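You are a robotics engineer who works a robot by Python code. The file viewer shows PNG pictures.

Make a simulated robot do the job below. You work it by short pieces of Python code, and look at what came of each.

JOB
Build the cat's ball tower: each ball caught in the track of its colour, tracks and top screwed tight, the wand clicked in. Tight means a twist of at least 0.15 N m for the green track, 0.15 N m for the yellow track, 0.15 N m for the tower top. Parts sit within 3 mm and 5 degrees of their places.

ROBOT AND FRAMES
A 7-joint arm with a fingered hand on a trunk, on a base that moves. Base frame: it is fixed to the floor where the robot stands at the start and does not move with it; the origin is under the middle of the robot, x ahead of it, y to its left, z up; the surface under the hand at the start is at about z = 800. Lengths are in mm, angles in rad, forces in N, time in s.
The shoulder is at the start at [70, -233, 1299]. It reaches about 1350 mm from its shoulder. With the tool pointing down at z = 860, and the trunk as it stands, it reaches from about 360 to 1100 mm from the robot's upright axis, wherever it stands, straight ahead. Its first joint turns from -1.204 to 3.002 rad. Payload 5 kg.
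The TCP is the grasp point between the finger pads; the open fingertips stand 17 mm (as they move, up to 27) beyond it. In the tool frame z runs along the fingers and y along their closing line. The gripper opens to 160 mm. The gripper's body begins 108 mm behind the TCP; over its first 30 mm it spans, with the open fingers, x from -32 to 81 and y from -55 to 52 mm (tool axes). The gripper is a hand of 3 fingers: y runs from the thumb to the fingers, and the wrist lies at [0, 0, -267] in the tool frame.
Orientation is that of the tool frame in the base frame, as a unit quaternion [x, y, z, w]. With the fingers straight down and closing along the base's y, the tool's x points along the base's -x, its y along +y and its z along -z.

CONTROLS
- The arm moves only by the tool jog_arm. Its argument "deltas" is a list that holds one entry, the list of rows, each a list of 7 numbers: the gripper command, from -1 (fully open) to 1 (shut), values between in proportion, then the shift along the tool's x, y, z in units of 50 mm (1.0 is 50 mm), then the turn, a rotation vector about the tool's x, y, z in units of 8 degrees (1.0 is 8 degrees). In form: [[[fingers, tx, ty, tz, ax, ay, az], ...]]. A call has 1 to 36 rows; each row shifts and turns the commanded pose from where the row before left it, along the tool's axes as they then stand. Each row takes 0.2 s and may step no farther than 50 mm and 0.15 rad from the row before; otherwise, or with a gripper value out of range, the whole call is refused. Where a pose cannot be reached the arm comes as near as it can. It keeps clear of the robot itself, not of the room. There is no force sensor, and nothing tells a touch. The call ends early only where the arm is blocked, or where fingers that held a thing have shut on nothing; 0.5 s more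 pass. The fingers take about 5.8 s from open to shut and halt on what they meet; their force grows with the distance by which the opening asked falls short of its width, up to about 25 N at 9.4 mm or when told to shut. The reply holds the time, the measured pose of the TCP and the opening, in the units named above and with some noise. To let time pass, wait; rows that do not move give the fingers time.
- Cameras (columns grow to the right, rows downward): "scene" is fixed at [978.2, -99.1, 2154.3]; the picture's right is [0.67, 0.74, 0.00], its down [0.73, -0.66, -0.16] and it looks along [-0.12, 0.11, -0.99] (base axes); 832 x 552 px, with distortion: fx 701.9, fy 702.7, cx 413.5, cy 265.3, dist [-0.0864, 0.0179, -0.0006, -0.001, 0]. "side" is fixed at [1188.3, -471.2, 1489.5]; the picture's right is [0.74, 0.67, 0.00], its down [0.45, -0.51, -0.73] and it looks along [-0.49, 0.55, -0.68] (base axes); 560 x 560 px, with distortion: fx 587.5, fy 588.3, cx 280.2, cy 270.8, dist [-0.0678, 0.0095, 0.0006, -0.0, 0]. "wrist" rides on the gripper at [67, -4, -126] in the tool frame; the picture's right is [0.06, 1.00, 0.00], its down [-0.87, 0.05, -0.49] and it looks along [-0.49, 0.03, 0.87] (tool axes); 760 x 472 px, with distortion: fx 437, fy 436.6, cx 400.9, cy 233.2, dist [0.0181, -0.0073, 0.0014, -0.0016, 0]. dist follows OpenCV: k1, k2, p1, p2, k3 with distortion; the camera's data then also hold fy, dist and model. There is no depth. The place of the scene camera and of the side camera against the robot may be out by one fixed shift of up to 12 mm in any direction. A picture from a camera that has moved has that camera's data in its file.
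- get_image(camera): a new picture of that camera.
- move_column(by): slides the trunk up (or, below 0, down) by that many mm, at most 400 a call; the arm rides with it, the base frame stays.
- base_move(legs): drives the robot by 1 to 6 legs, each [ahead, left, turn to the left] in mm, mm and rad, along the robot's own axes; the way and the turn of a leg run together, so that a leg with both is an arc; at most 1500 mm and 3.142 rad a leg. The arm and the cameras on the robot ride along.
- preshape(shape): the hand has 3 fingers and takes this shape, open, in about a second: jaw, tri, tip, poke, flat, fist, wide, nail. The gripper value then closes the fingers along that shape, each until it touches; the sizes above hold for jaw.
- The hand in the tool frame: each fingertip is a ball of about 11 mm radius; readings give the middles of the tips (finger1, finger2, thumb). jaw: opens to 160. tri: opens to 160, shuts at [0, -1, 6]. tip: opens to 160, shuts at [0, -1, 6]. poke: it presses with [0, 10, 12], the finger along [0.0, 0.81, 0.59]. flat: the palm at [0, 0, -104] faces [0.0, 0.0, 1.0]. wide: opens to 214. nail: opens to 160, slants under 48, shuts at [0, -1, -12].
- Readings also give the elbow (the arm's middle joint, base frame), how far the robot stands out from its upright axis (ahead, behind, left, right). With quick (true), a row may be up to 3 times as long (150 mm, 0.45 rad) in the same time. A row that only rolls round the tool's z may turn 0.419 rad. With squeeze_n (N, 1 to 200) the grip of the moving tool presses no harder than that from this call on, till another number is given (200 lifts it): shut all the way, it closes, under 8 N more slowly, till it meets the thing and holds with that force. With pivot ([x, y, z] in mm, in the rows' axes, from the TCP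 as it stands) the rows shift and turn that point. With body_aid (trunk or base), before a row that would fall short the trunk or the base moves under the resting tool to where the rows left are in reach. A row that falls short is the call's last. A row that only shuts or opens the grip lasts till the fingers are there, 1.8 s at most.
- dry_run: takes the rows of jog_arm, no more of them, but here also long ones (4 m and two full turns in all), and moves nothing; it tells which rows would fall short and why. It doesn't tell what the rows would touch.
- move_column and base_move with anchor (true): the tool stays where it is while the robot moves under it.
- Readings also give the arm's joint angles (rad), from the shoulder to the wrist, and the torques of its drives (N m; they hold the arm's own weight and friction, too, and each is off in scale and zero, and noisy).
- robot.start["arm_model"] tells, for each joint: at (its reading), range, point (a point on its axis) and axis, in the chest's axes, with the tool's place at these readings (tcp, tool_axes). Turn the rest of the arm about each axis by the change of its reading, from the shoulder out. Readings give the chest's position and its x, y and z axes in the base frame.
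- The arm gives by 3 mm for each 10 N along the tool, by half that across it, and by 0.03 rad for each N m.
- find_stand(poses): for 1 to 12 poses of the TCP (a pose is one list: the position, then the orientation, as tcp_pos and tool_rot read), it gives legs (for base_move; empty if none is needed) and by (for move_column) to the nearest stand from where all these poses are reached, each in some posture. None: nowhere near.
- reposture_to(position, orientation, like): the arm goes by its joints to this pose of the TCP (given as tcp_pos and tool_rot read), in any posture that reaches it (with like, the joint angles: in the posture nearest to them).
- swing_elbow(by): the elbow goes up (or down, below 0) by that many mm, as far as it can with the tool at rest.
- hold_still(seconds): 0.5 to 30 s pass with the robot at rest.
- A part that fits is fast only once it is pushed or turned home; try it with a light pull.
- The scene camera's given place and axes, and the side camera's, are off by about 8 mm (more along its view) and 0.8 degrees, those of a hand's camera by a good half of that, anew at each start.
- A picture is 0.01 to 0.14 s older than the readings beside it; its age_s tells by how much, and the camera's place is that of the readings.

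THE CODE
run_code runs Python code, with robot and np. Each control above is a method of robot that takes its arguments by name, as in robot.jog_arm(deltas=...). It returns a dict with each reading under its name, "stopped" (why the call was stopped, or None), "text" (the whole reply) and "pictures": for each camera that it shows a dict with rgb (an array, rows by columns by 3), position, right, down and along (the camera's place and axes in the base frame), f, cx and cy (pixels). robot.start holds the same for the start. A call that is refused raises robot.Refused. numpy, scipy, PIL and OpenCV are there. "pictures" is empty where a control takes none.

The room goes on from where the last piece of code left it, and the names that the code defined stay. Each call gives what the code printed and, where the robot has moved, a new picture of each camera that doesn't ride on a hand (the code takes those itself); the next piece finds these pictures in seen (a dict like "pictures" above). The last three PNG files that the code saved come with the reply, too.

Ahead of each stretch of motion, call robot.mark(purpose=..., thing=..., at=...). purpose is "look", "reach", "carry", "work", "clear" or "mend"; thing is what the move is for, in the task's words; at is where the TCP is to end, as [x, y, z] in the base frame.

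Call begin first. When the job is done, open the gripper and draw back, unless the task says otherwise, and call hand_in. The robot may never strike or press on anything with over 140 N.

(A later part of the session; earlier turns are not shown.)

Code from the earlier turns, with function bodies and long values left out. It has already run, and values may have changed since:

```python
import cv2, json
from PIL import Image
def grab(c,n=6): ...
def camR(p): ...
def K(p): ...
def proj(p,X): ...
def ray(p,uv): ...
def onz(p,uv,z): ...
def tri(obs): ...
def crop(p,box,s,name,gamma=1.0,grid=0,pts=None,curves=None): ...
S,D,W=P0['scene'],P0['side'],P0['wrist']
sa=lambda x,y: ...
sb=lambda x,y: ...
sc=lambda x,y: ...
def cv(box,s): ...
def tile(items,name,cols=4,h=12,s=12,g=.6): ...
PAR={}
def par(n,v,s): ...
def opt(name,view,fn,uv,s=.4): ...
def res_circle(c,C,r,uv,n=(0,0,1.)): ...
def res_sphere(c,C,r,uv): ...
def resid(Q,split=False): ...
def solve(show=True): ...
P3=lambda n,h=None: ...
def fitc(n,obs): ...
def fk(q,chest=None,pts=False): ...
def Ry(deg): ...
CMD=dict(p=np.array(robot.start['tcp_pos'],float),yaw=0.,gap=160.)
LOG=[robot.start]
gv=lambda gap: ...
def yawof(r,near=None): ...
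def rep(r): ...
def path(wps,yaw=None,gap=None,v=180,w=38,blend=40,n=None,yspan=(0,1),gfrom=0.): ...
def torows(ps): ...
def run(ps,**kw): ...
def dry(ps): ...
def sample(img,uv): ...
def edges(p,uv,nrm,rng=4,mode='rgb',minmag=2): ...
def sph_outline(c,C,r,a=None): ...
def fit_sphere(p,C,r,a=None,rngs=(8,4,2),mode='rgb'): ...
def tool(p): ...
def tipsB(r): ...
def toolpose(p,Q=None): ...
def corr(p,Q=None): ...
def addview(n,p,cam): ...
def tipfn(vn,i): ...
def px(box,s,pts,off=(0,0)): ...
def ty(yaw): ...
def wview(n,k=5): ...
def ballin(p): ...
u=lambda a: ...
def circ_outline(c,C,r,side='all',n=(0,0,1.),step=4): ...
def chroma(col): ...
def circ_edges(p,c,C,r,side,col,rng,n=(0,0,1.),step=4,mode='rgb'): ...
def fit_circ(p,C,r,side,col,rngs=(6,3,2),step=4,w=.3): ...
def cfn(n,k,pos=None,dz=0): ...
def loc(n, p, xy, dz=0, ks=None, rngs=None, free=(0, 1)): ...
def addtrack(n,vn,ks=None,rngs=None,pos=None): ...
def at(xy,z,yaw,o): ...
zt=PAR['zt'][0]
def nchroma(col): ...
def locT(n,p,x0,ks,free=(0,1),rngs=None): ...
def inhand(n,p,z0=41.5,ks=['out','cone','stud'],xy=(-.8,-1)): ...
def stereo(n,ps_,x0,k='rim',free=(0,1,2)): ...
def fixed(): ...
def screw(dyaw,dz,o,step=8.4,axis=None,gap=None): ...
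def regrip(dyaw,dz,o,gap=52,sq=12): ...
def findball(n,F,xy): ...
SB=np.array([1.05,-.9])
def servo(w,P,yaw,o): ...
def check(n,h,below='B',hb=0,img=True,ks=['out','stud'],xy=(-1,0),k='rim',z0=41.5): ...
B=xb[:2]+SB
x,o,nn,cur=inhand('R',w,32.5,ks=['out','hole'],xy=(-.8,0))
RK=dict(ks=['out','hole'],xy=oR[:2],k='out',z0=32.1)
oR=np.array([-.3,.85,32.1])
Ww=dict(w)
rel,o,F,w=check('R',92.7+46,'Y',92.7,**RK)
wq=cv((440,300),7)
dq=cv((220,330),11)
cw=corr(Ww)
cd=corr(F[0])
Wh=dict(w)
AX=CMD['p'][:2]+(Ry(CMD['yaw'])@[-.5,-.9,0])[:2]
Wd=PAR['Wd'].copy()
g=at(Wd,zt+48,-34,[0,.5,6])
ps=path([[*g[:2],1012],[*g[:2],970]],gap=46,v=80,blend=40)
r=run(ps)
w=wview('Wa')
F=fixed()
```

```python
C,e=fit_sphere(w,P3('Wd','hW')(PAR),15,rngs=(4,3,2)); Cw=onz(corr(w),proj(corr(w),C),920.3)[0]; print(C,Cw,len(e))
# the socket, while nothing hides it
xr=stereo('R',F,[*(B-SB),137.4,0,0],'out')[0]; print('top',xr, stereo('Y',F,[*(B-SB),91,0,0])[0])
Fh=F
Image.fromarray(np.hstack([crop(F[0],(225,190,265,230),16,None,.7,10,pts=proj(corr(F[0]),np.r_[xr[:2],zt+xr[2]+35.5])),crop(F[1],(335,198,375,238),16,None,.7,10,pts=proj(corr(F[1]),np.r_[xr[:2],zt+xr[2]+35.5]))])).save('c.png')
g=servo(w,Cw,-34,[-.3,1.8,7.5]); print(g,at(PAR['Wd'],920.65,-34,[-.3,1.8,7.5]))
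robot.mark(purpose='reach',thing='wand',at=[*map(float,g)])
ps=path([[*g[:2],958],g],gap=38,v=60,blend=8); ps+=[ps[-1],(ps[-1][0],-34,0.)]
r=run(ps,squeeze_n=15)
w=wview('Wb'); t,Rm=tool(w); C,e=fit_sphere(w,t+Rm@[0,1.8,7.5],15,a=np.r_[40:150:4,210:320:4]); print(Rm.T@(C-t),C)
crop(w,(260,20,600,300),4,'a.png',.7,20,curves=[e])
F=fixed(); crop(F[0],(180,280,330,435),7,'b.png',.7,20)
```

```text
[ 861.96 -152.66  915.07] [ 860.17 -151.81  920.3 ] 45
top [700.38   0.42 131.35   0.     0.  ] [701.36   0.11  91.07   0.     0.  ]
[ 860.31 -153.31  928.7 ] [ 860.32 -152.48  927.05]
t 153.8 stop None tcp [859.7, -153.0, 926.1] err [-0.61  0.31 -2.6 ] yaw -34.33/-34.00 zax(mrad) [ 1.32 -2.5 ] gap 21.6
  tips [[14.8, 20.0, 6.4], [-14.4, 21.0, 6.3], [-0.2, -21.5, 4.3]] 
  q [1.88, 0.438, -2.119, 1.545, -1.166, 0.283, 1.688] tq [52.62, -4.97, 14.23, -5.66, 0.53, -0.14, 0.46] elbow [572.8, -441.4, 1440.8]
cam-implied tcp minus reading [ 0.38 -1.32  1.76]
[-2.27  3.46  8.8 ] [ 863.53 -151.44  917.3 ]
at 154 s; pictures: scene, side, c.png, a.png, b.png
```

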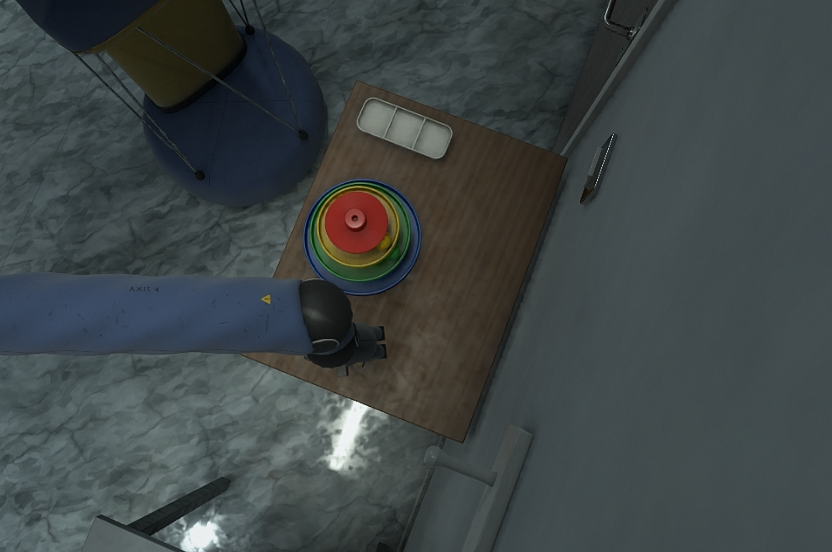

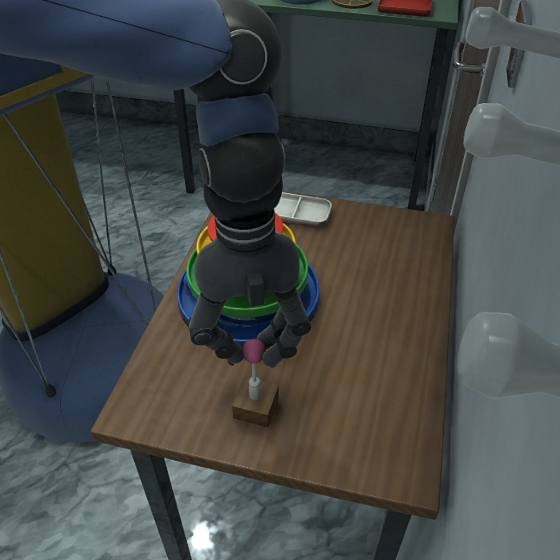

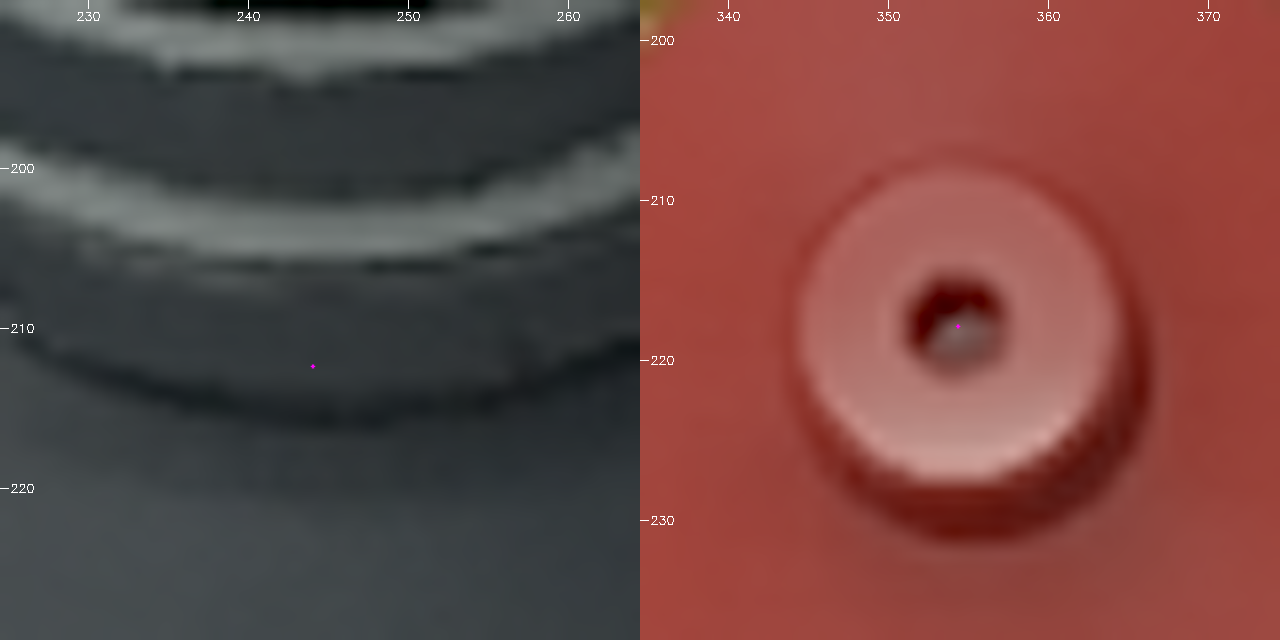

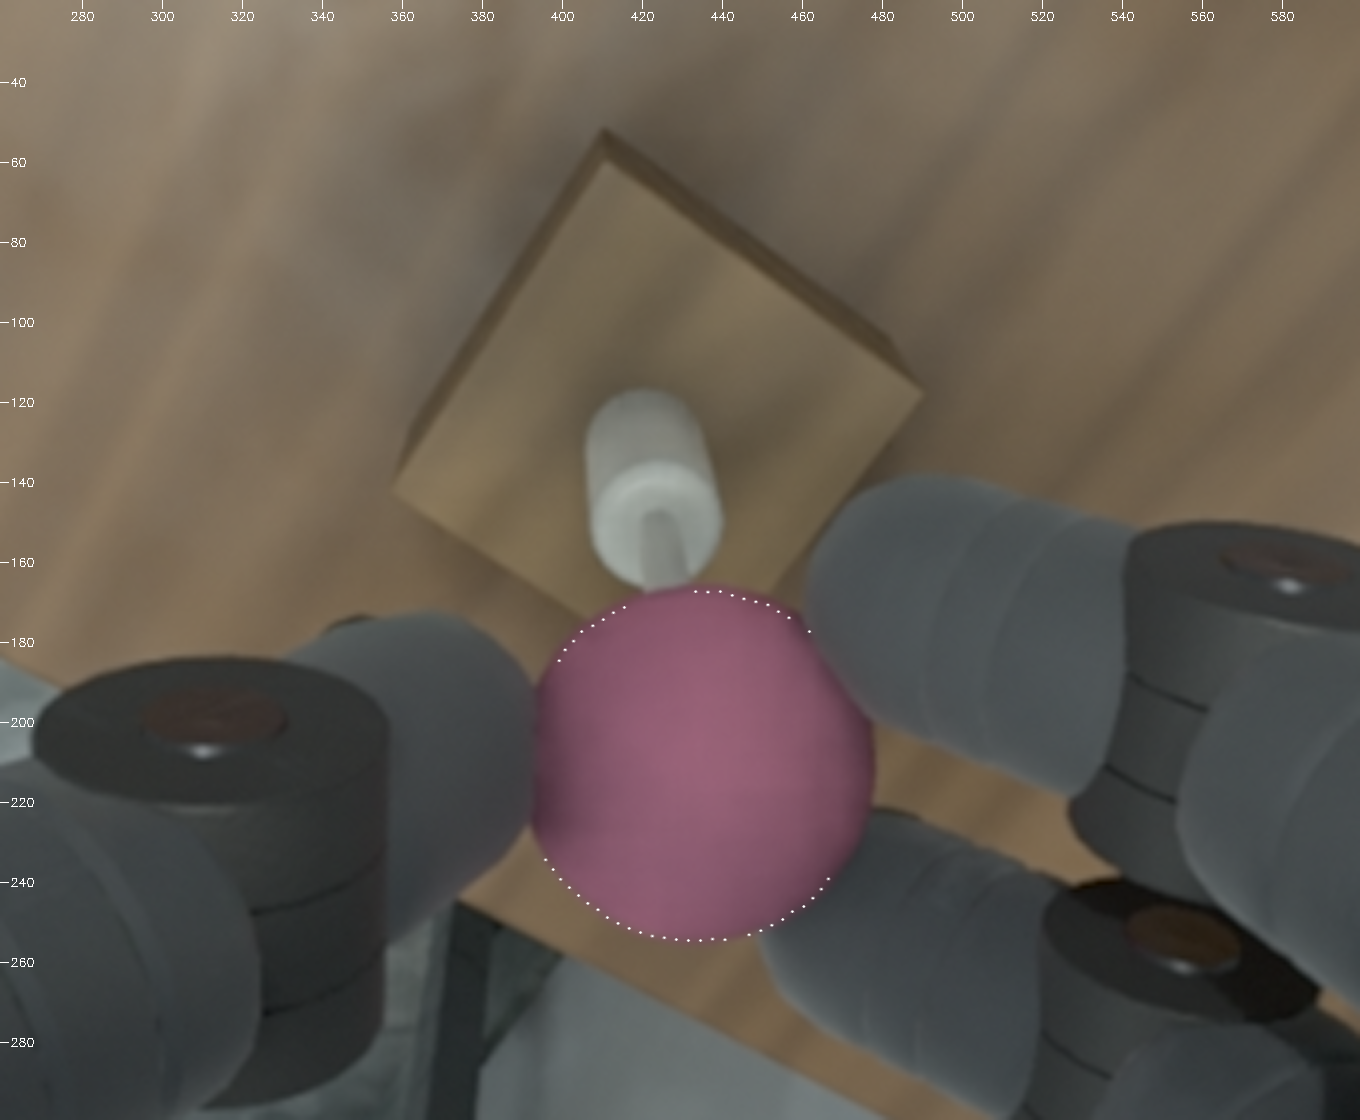

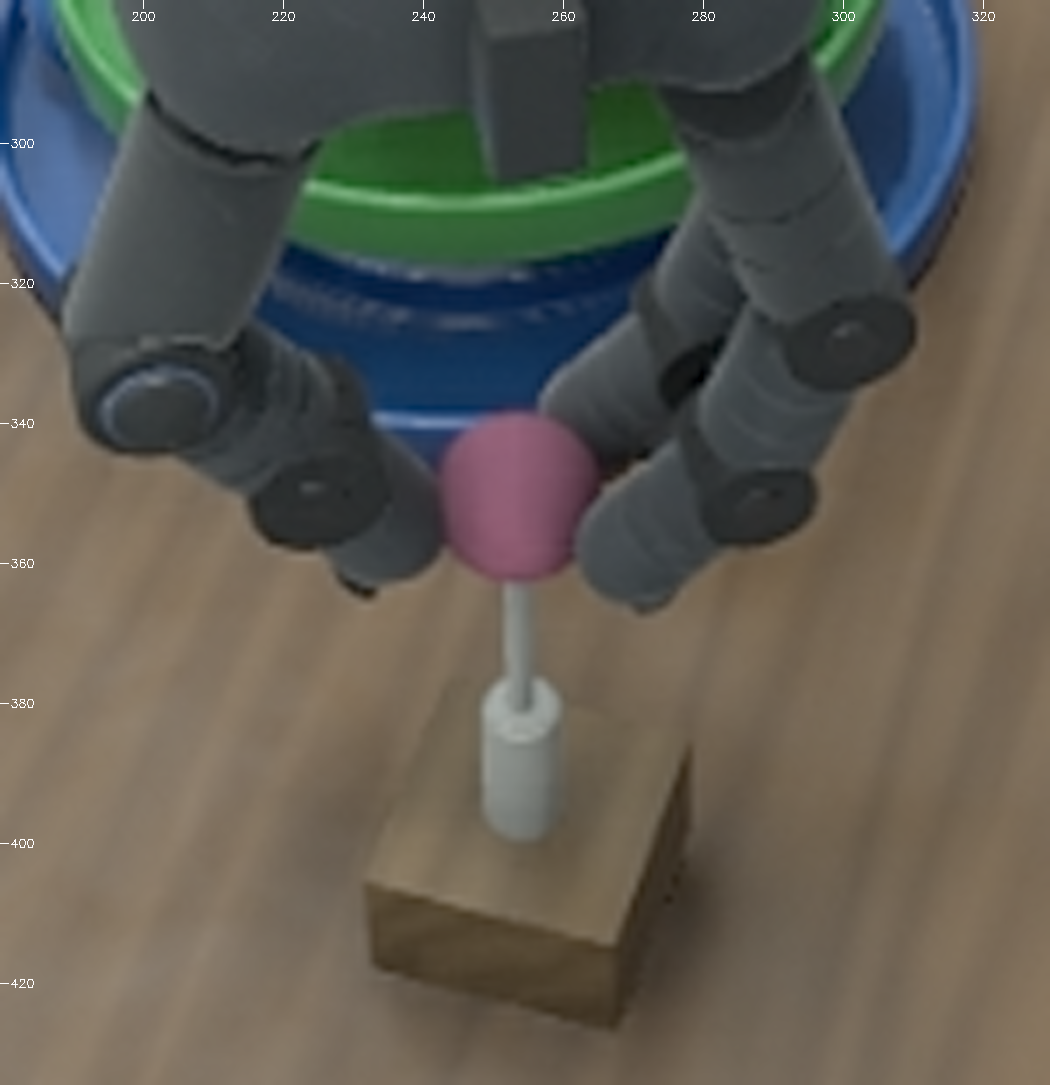

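```python
Wb=w; Fb=F
oW=np.array([-.5,2.8,0]); hole=np.array([701.8,-.9])
e=at(hole,1118,-34,oW)
ps=path([[*CMD['p'][:2],1075],[*e[:2],1142],e],v=130,blend=[80,22]); print(len(ps)); dry(ps)
robot.mark(purpose='carry',thing='wand',at=[*map(float,e[:2]),1074.])
r=run(ps)
w=wview('Wc'); crop(w,(300,20,560,270),4.5,'a.png',.7,20)
F=fixed(); crop(F[0],(185,80,305,240),7,'b.png',.7,20)
```

```text
18
every row is in reach
fingertips at the last pose, as now bent (base frame): [[698.0, 22.0, 1110.0], [724.0, 6.0, 1110.0], [688.0, -21.0, 1112.0]]
t 157.9 stop None tcp [698.8, -2.2, 1117.1] err [-1.72  1.14  0.2 ] yaw -34.44/-34.00 zax(mrad) [-0.59 -1.91] gap 21.2
  tips [[14.8, 20.0, 6.4], [-15.3, 20.1, 5.9], [-0.2, -21.5, 4.3]] 
  q [2.173, 0.333, -1.998, 1.885, -1.196, 0.468, 2.121] tq [42.83, -1.64, 13.23, -7.62, 0.6, -0.36, 0.21] elbow [525.5, -383.9, 1590.9]
cam-implied tcp minus reading [ 1.17  0.54 -0.67]
at 158 s; pictures: scene, side, a.png, b.png
```

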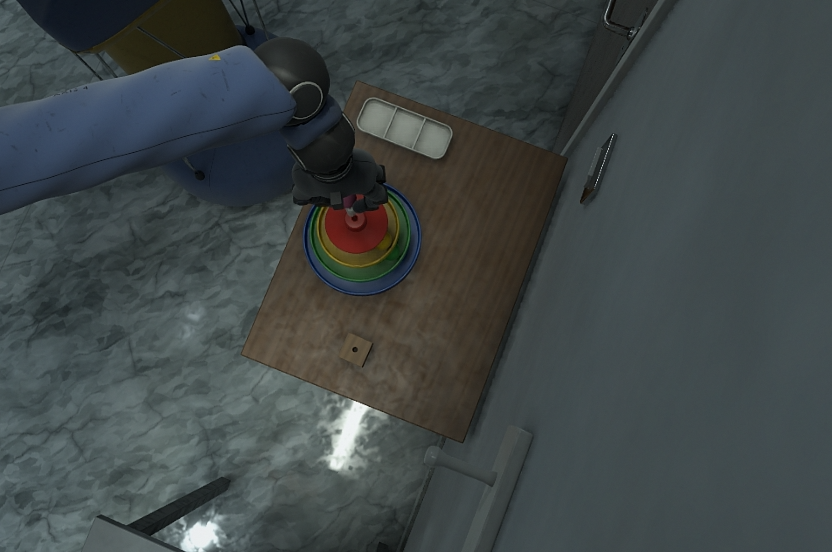

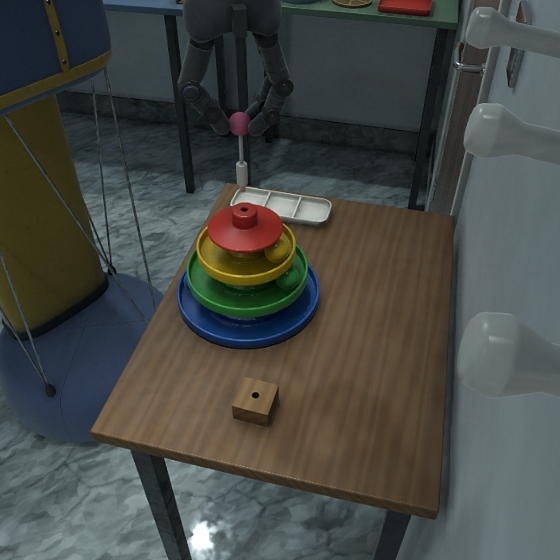

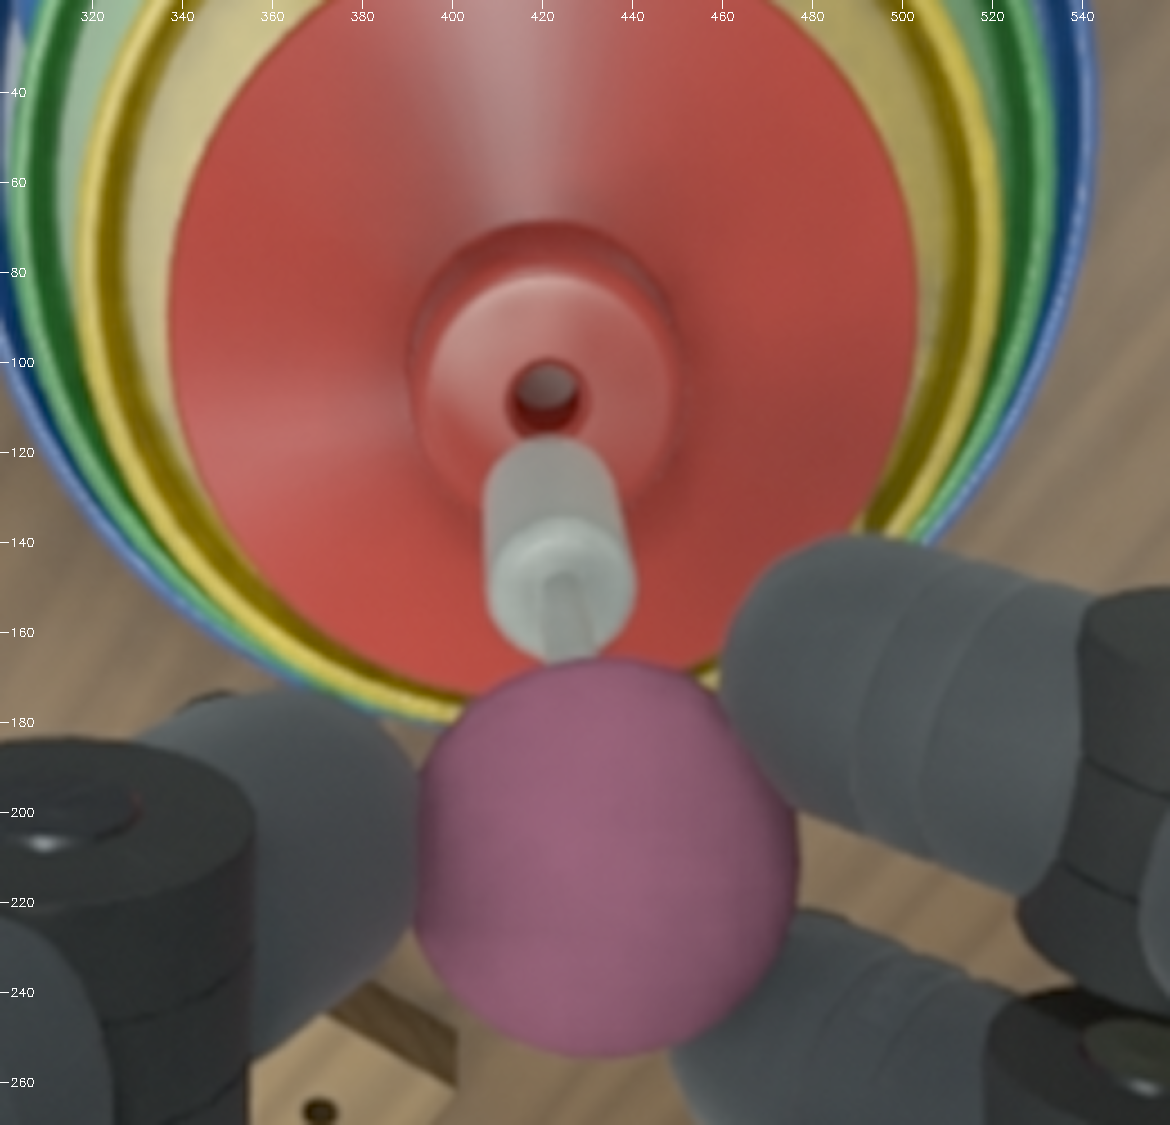

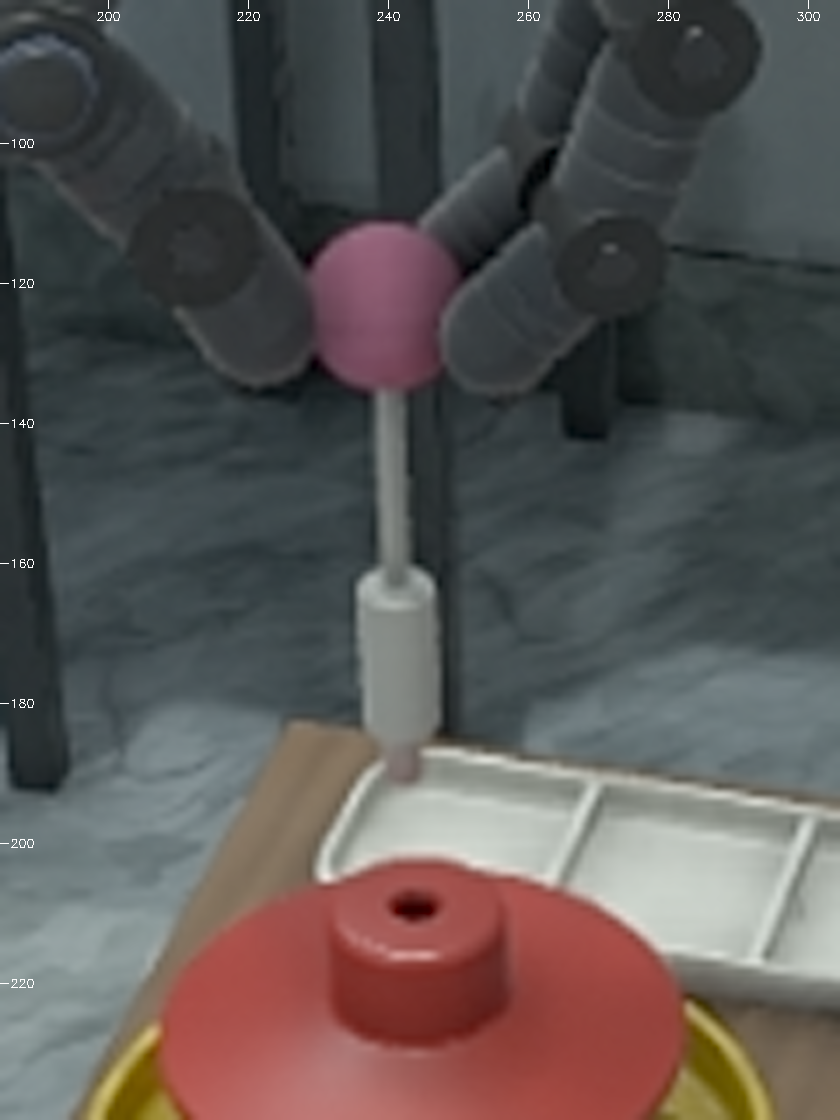

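```python
wq=cv((300,20),4.5); dq=cv((185,80),7); cw=corr(w); cd=corr(F[0]); cs=corr(F[1])
H,res=tri([(cw,wq(547,400)),(cd,dq(413,906))]); print('hole w+d',H,res)
print('hole s+d',tri([(cs,(354.2,217.8)),(cd,dq(413,906))]))
Gt,res=tri([(cw,wq(563,590)),(cd,dq(395.5,589))]); print('grip top',Gt,res)
Bc,res=tri([(cw,wq(603,858)),(cd,dq(387,306))]); print('ball',Bc,res)
ax=(Gt-Bc)/np.linalg.norm(Gt-Bc); print('axis',ax*1000,np.linalg.norm(Gt-Bc))
for L in [93,107]: print(L,Bc+ax*L,Bc+ax*L-H)
def wandcurves(c,Bc,ax,Lp=107):
    return [circ_outline(c,Bc+ax*L,r_,'all',-ax,15)[0] for L,r_ in [(60,7),(93,7),(Lp,4)]]+[sph_outline(c,Bc,15)[0],circ_outline(c,H,5.5,step=20)[0]]
crop(w,(380,85,480,200),10,'a.png',.7,20,curves=wandcurves(cw,Bc,ax))
crop(F[0],(215,150,275,222),16,'b.png',.7,10,curves=wandcurves(cd,Bc,ax))
crop(F[1],(330,185,380,235),16,'c.png',.6,10,curves=wandcurves(cs,Bc,ax))
```

```text
hole w+d [700.48  -0.03 972.77] [array([-0.4, -0.1]), array([ 0.2, -0. ])]
hole s+d (array([701.35,  -0.57, 973.39]), [array([-0.3, -0. ]), array([0.3, 0. ])])
grip top [ 700.64   -0.84 1049.44] [array([-0.7, -0.1]), array([ 0.2, -0. ])]
ball [ 701.21   -0.2  1110.23] [array([-1. , -0.2]), array([ 0.3, -0.1])]
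axis [  -9.3   -10.58 -999.9 ] 60.798179812537775
93 [ 700.34   -1.18 1017.24] [-0.14 -1.15 44.47]
107 [ 700.21   -1.33 1003.24] [-0.27 -1.3  30.47]
at 158 s; pictures: a.png, b.png, c.png
```

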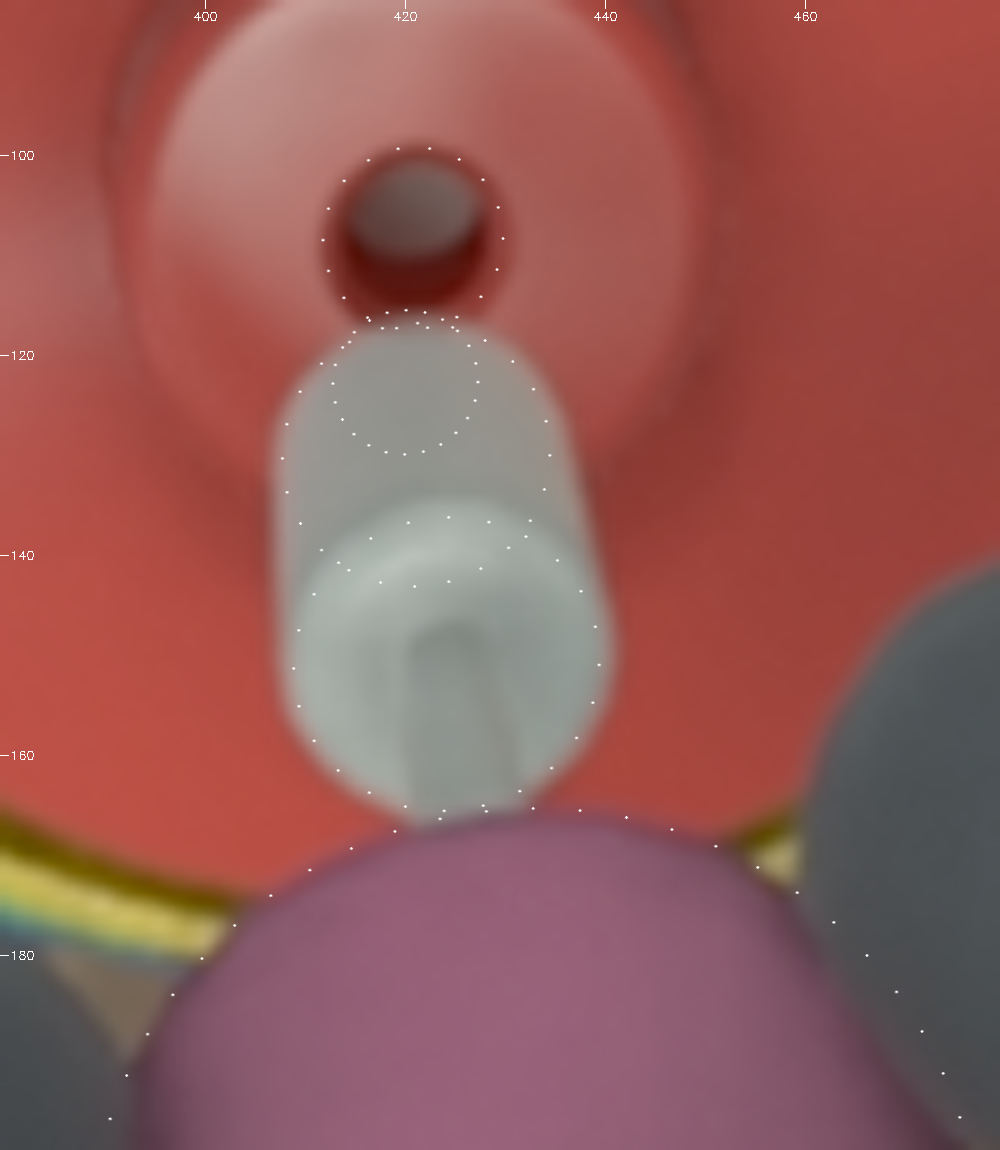

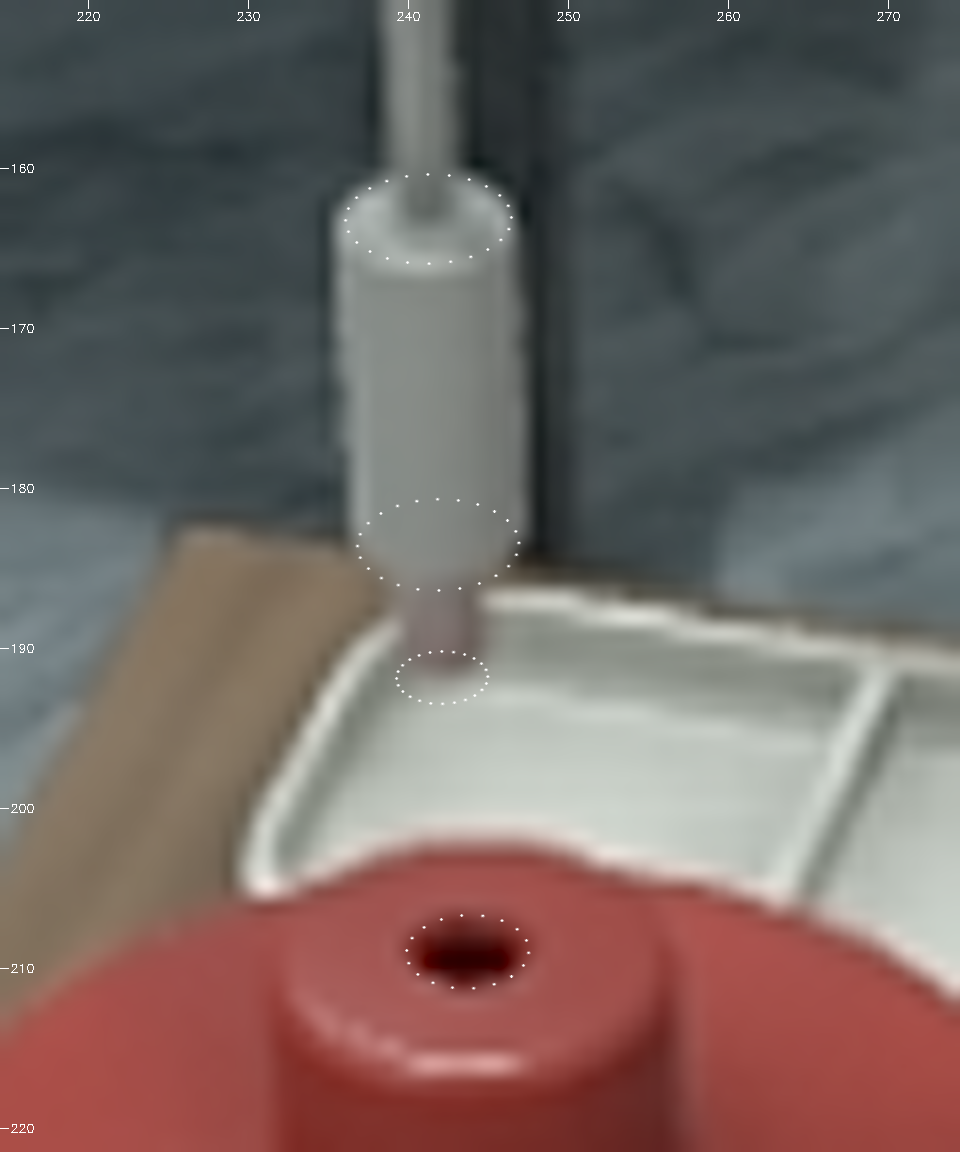

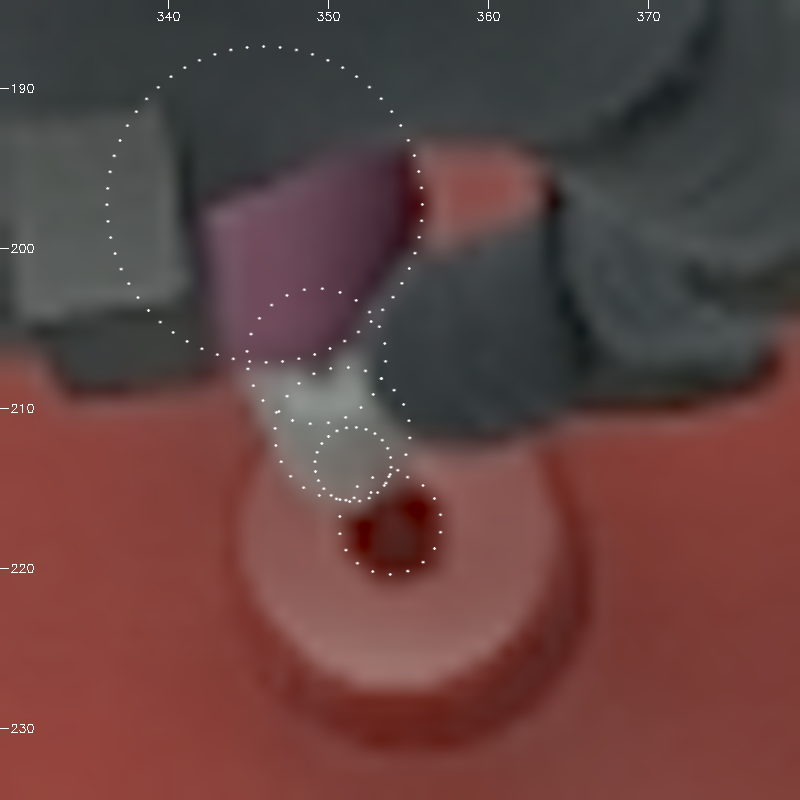

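```python
Wc_,Fc=w,F; p0=CMD['p'].copy()
r=run(path([p0+[.25,1.1,-8],p0+[.25,1.1,-30.5]],v=40,blend=5),squeeze_n=22)
w=wview('Wd_'); F=fixed()
def shift(p,q,box,guess,rng=8):
    x0,y0,x1,y1=box; s=6; up=lambda a:cv2.resize(a.astype(np.float32),None,fx=s,fy=s,interpolation=cv2.INTER_CUBIC)
    gx,gy=[int(round(a)) for a in guess]
    m=cv2.matchTemplate(up(q['rgb'][y0+gy-rng:y1+gy+rng,x0+gx-rng:x1+gx+rng]),up(p['rgb'][y0:y1,x0:x1]),cv2.TM_CCOEFF_NORMED)
    j,i=np.unravel_index(m.argmax(),m.shape); return np.array([i/s-rng+gx,j/s-rng+gy]),m.max()
crop(w,(380,85,480,200),10,'a.png',.7,20)
crop(F[0],(215,150,275,222),16,'b.png',.7,10,pts=proj(corr(F[0]),[H+[0,0,k] for k in range(0,80,10)]))
```

```text
t 159.5 stop None tcp [700.2, -2.6, 1085.6] err [-0.57 -0.36 -0.8 ] yaw -34.44/-34.00 zax(mrad) [-0.59 -1.91] gap 20.3
  tips [[14.8, 20.0, 6.4], [-15.3, 20.1, 5.9], [-0.2, -21.5, 4.3]] 
  q [2.14, 0.328, -2.016, 1.894, -1.171, 0.428, 2.133] tq [44.5, -2.55, 13.14, -7.14, 0.39, -0.23, 0.21] elbow [537.6, -379.8, 1578.8]
cam-implied tcp minus reading [ 0.57 -0.06  1.43]
at 160 s; pictures: scene, side, a.png, b.png
```

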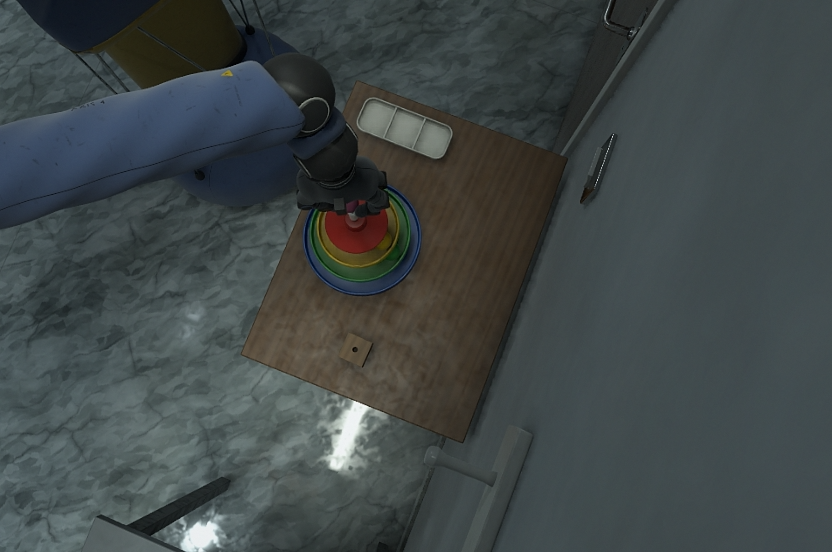

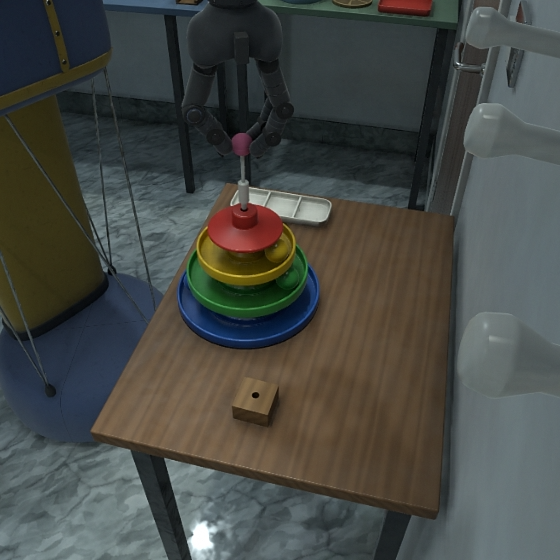

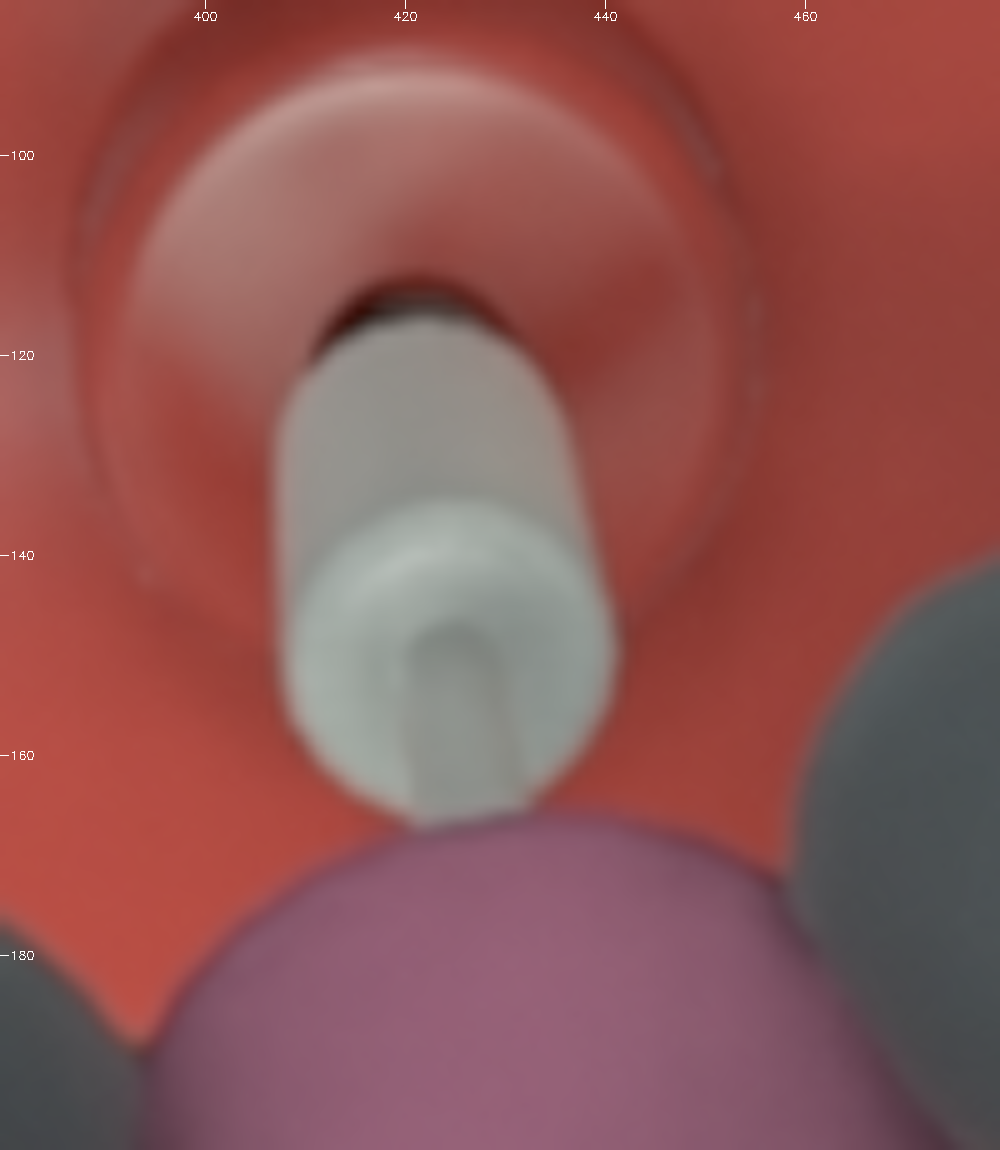

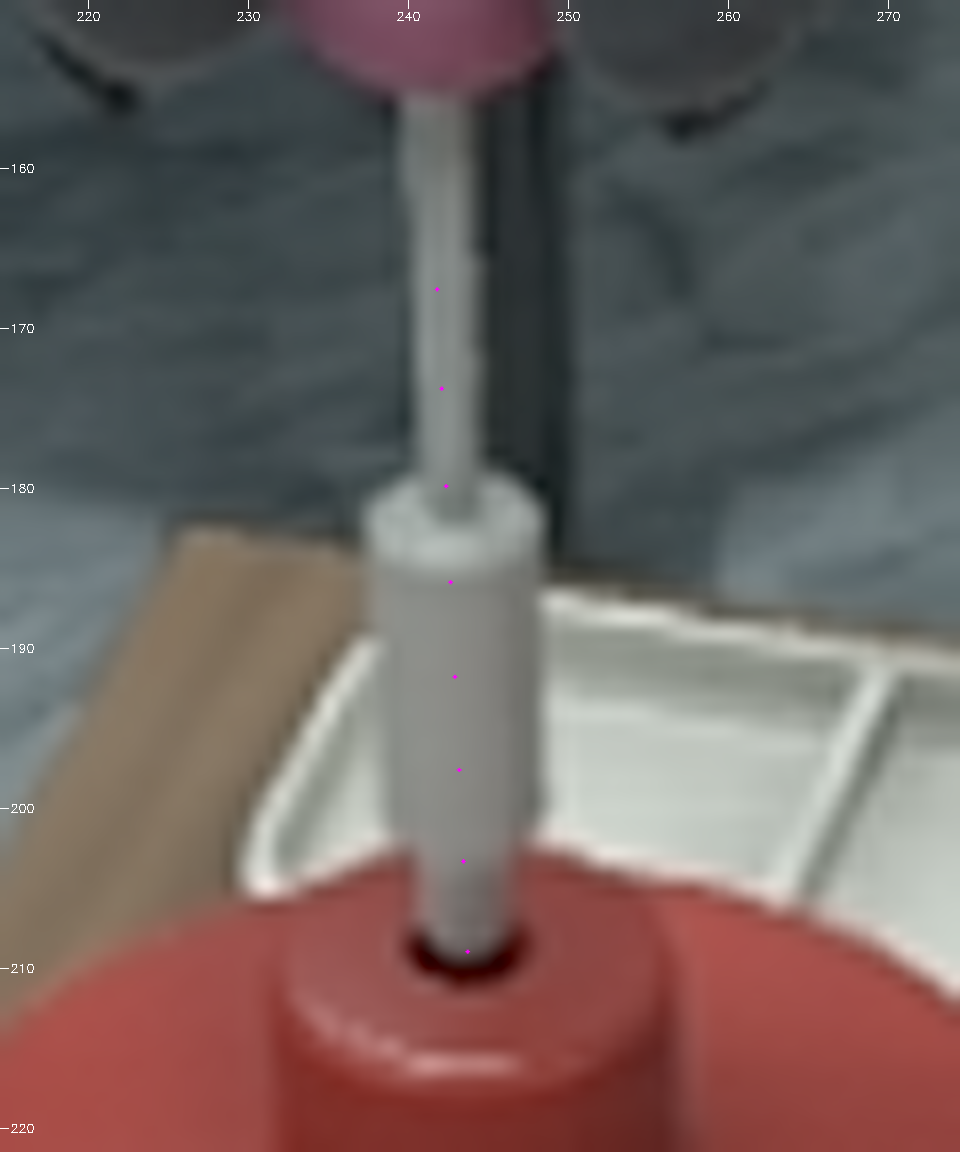

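```python
def wandz(F,z0):
    p=F[0]; c=corr(p); C,e=fit_sphere(p,np.r_[701.4,.6,z0],15,rngs=(4,3,2),mode=lambda I:I[...,0]-I[...,1]); uv=proj(c,C)[0]
    d=ray(c,uv)[0]; t=((np.array([701.4,.6])-c['position'][:2])@d[:2])/(d[:2]@d[:2]); return c['position']+t*d,len(e)
print('before',wandz(F,1079.7))
p1=CMD['p'].copy()
robot.mark(purpose='work',thing='wand',at=[*map(float,p1-[0,0,14.4])])
r=run(path([p1+[-.2,0,-19.5]],v=16))
w=wview('We'); F=fixed(); print('after',wandz(F,1066))
crop(w,(340,60,520,270),5,'a.png',.7,20)
crop(F[0],(205,135,285,225),12,'b.png',.7,10,pts=proj(corr(F[0]),[H+[0,0,k] for k in range(0,100,10)]))
```

```text
before (array([ 701.32,    0.52, 1079.68]), 43)
t 161.9 stop None tcp [700.4, -2.2, 1069.6] err [-0.17  0.04  2.7 ] yaw -34.44/-34.00 zax(mrad) [-0.59 -1.91] gap 20.7
  tips [[15.5, 18.9, 6.3], [-15.3, 20.1, 5.9], [-0.2, -21.5, 4.3]] 
  q [2.117, 0.326, -2.019, 1.895, -1.166, 0.401, 2.136] tq [39.07, -4.08, 10.41, -6.1, 1.28, -0.51, 0.34] elbow [544.0, -382.7, 1567.3]
cam-implied tcp minus reading [-0.23  0.54 -0.17]
after (array([ 700.99,    0.17, 1064.36]), 43)
at 162 s; pictures: scene, side, a.png, b.png
```

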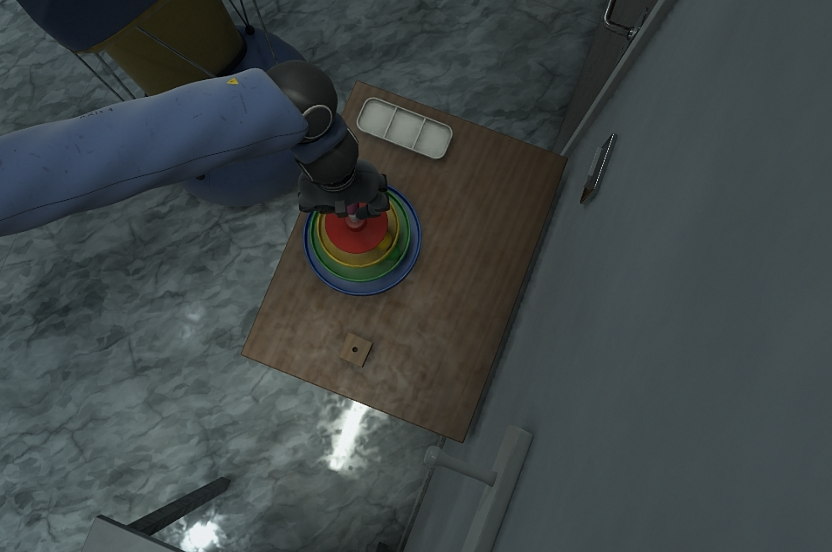

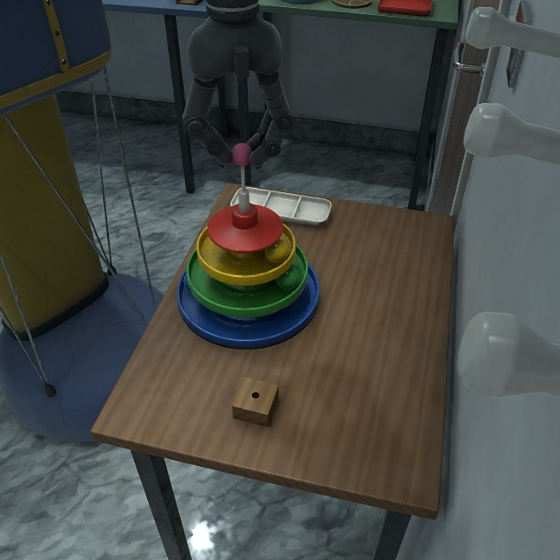

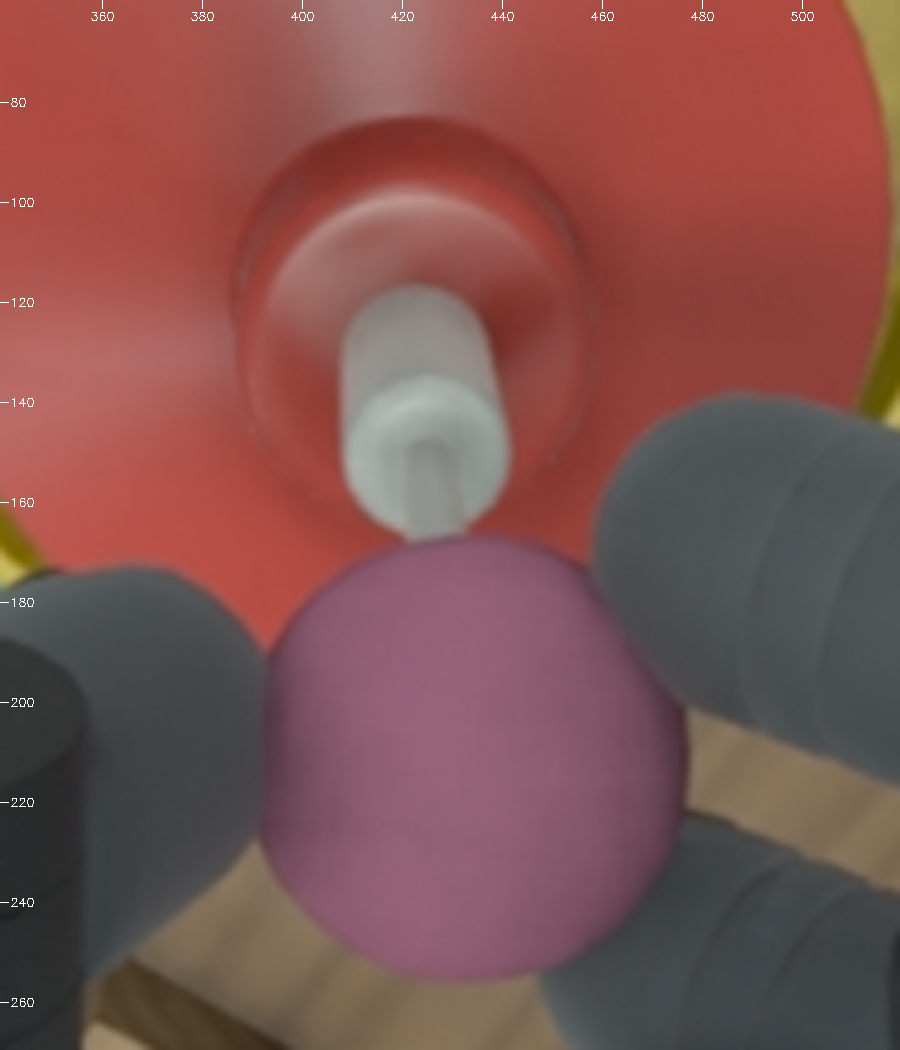

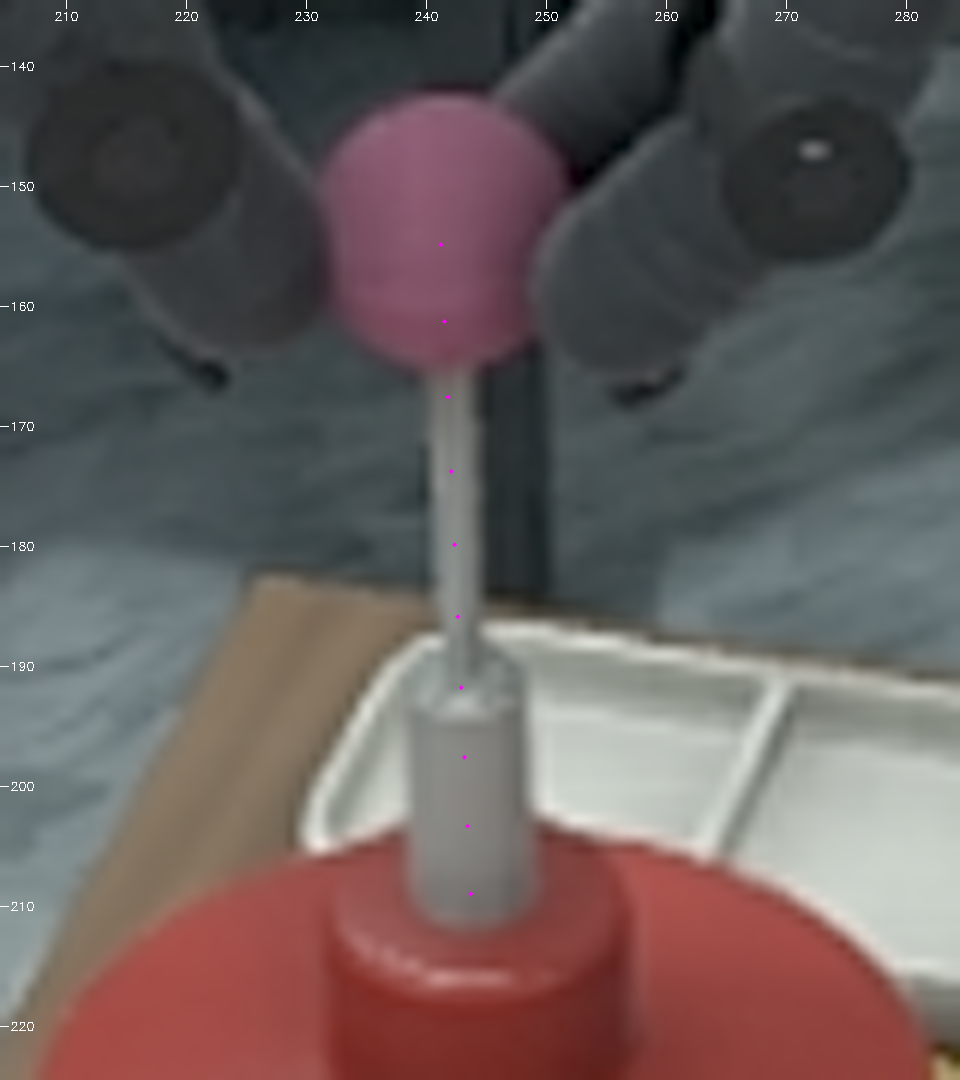

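```python
Fp,Wp=F,w
def darkc(p,uv,h=6):
    u0,v0=int(round(uv[0])),int(round(uv[1])); a=p['rgb'][v0-h:v0+h+1,u0-h:u0+h+1].mean(-1); m=np.clip(np.median(a)*.7-a,0,None); yy,xx=np.mgrid[-h:h+1,-h:h+1]
    return np.array([u0+(m*xx).sum()/m.sum(),v0+(m*yy).sum()/m.sum()])
print('block hole',tri([(corr(F[0]),darkc(F[0],(255,395))),(corr(F[1]),darkc(F[1],(354.5,349),5))]),'ball then',tri([(corr(D),(252.9,350.8)),(corr(S),(349.9,347.3))]))
p2=CMD['p'].copy()
robot.mark(purpose='work',thing='wand',at=[*map(float,p2+[0,0,6.4])])
r=run(path([p2+[0,0,6.4]],v=12))
w=wview('Wf'); F=fixed(); print('pull',wandz(F,1065))
for n,box in dict(ball=(234,141,249,152),grip=(236,186,250,198),knob=(229,212,259,230),rededge=(215,235,275,255),blue=(200,325,300,350)).items(): print(n,shift(Fp[0],F[0],box,(0,0),4))
for n,box in dict(grip=(405,112,445,160),knob=(385,78,460,108)).items(): print('wrist',n,shift(Wp,w,box,(0,0),4))
Image.fromarray(np.hstack([crop(p,(215,135,275,232),11,None,.7,10) for p in (Fp[0],F[0])])).save('b.png')
```

```text
block hole (array([ 860.36, -150.4 ,  828.36]), [array([-0.2, -0. ]), array([0.1, 0. ])]) ball then (array([ 860.93, -150.72,  920.65]), [array([0.2, 0. ]), array([-0.1, -0. ])])
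t 163.1 stop None tcp [700.1, -1.4, 1069.9] err [-0.47  0.84 -3.4 ] yaw -34.44/-34.00 zax(mrad) [-2.5  -1.32] gap 20.8
  tips [[15.5, 18.9, 6.3], [-15.3, 20.1, 5.9], [-0.2, -21.5, 4.3]] 
  q [2.117, 0.328, -2.018, 1.897, -1.169, 0.405, 2.136] tq [47.08, -2.69, 15.7, -7.96, 1.27, -0.5, 0.47] elbow [544.0, -382.7, 1567.3]
cam-implied tcp minus reading [ 0.23 -0.29  1.4 ]
pull (array([ 701.01,    0.19, 1064.47]), 44)
ball (array([-0.17,  0.  ]), np.float32(0.98929566))
grip (array([0., 0.]), np.float32(0.9907889))
knob (array([0., 0.]), np.float32(0.99534))
rededge (array([0., 0.]), np.float32(0.9987467))
blue (array([0., 0.]), np.float32(0.9993782))
wrist grip (array([-0.17, -0.33]), np.float32(0.9983829))
wrist knob (array([-0.17, -0.17]), np.float32(0.99864477))
at 163 s; pictures: scene, side, b.png
```

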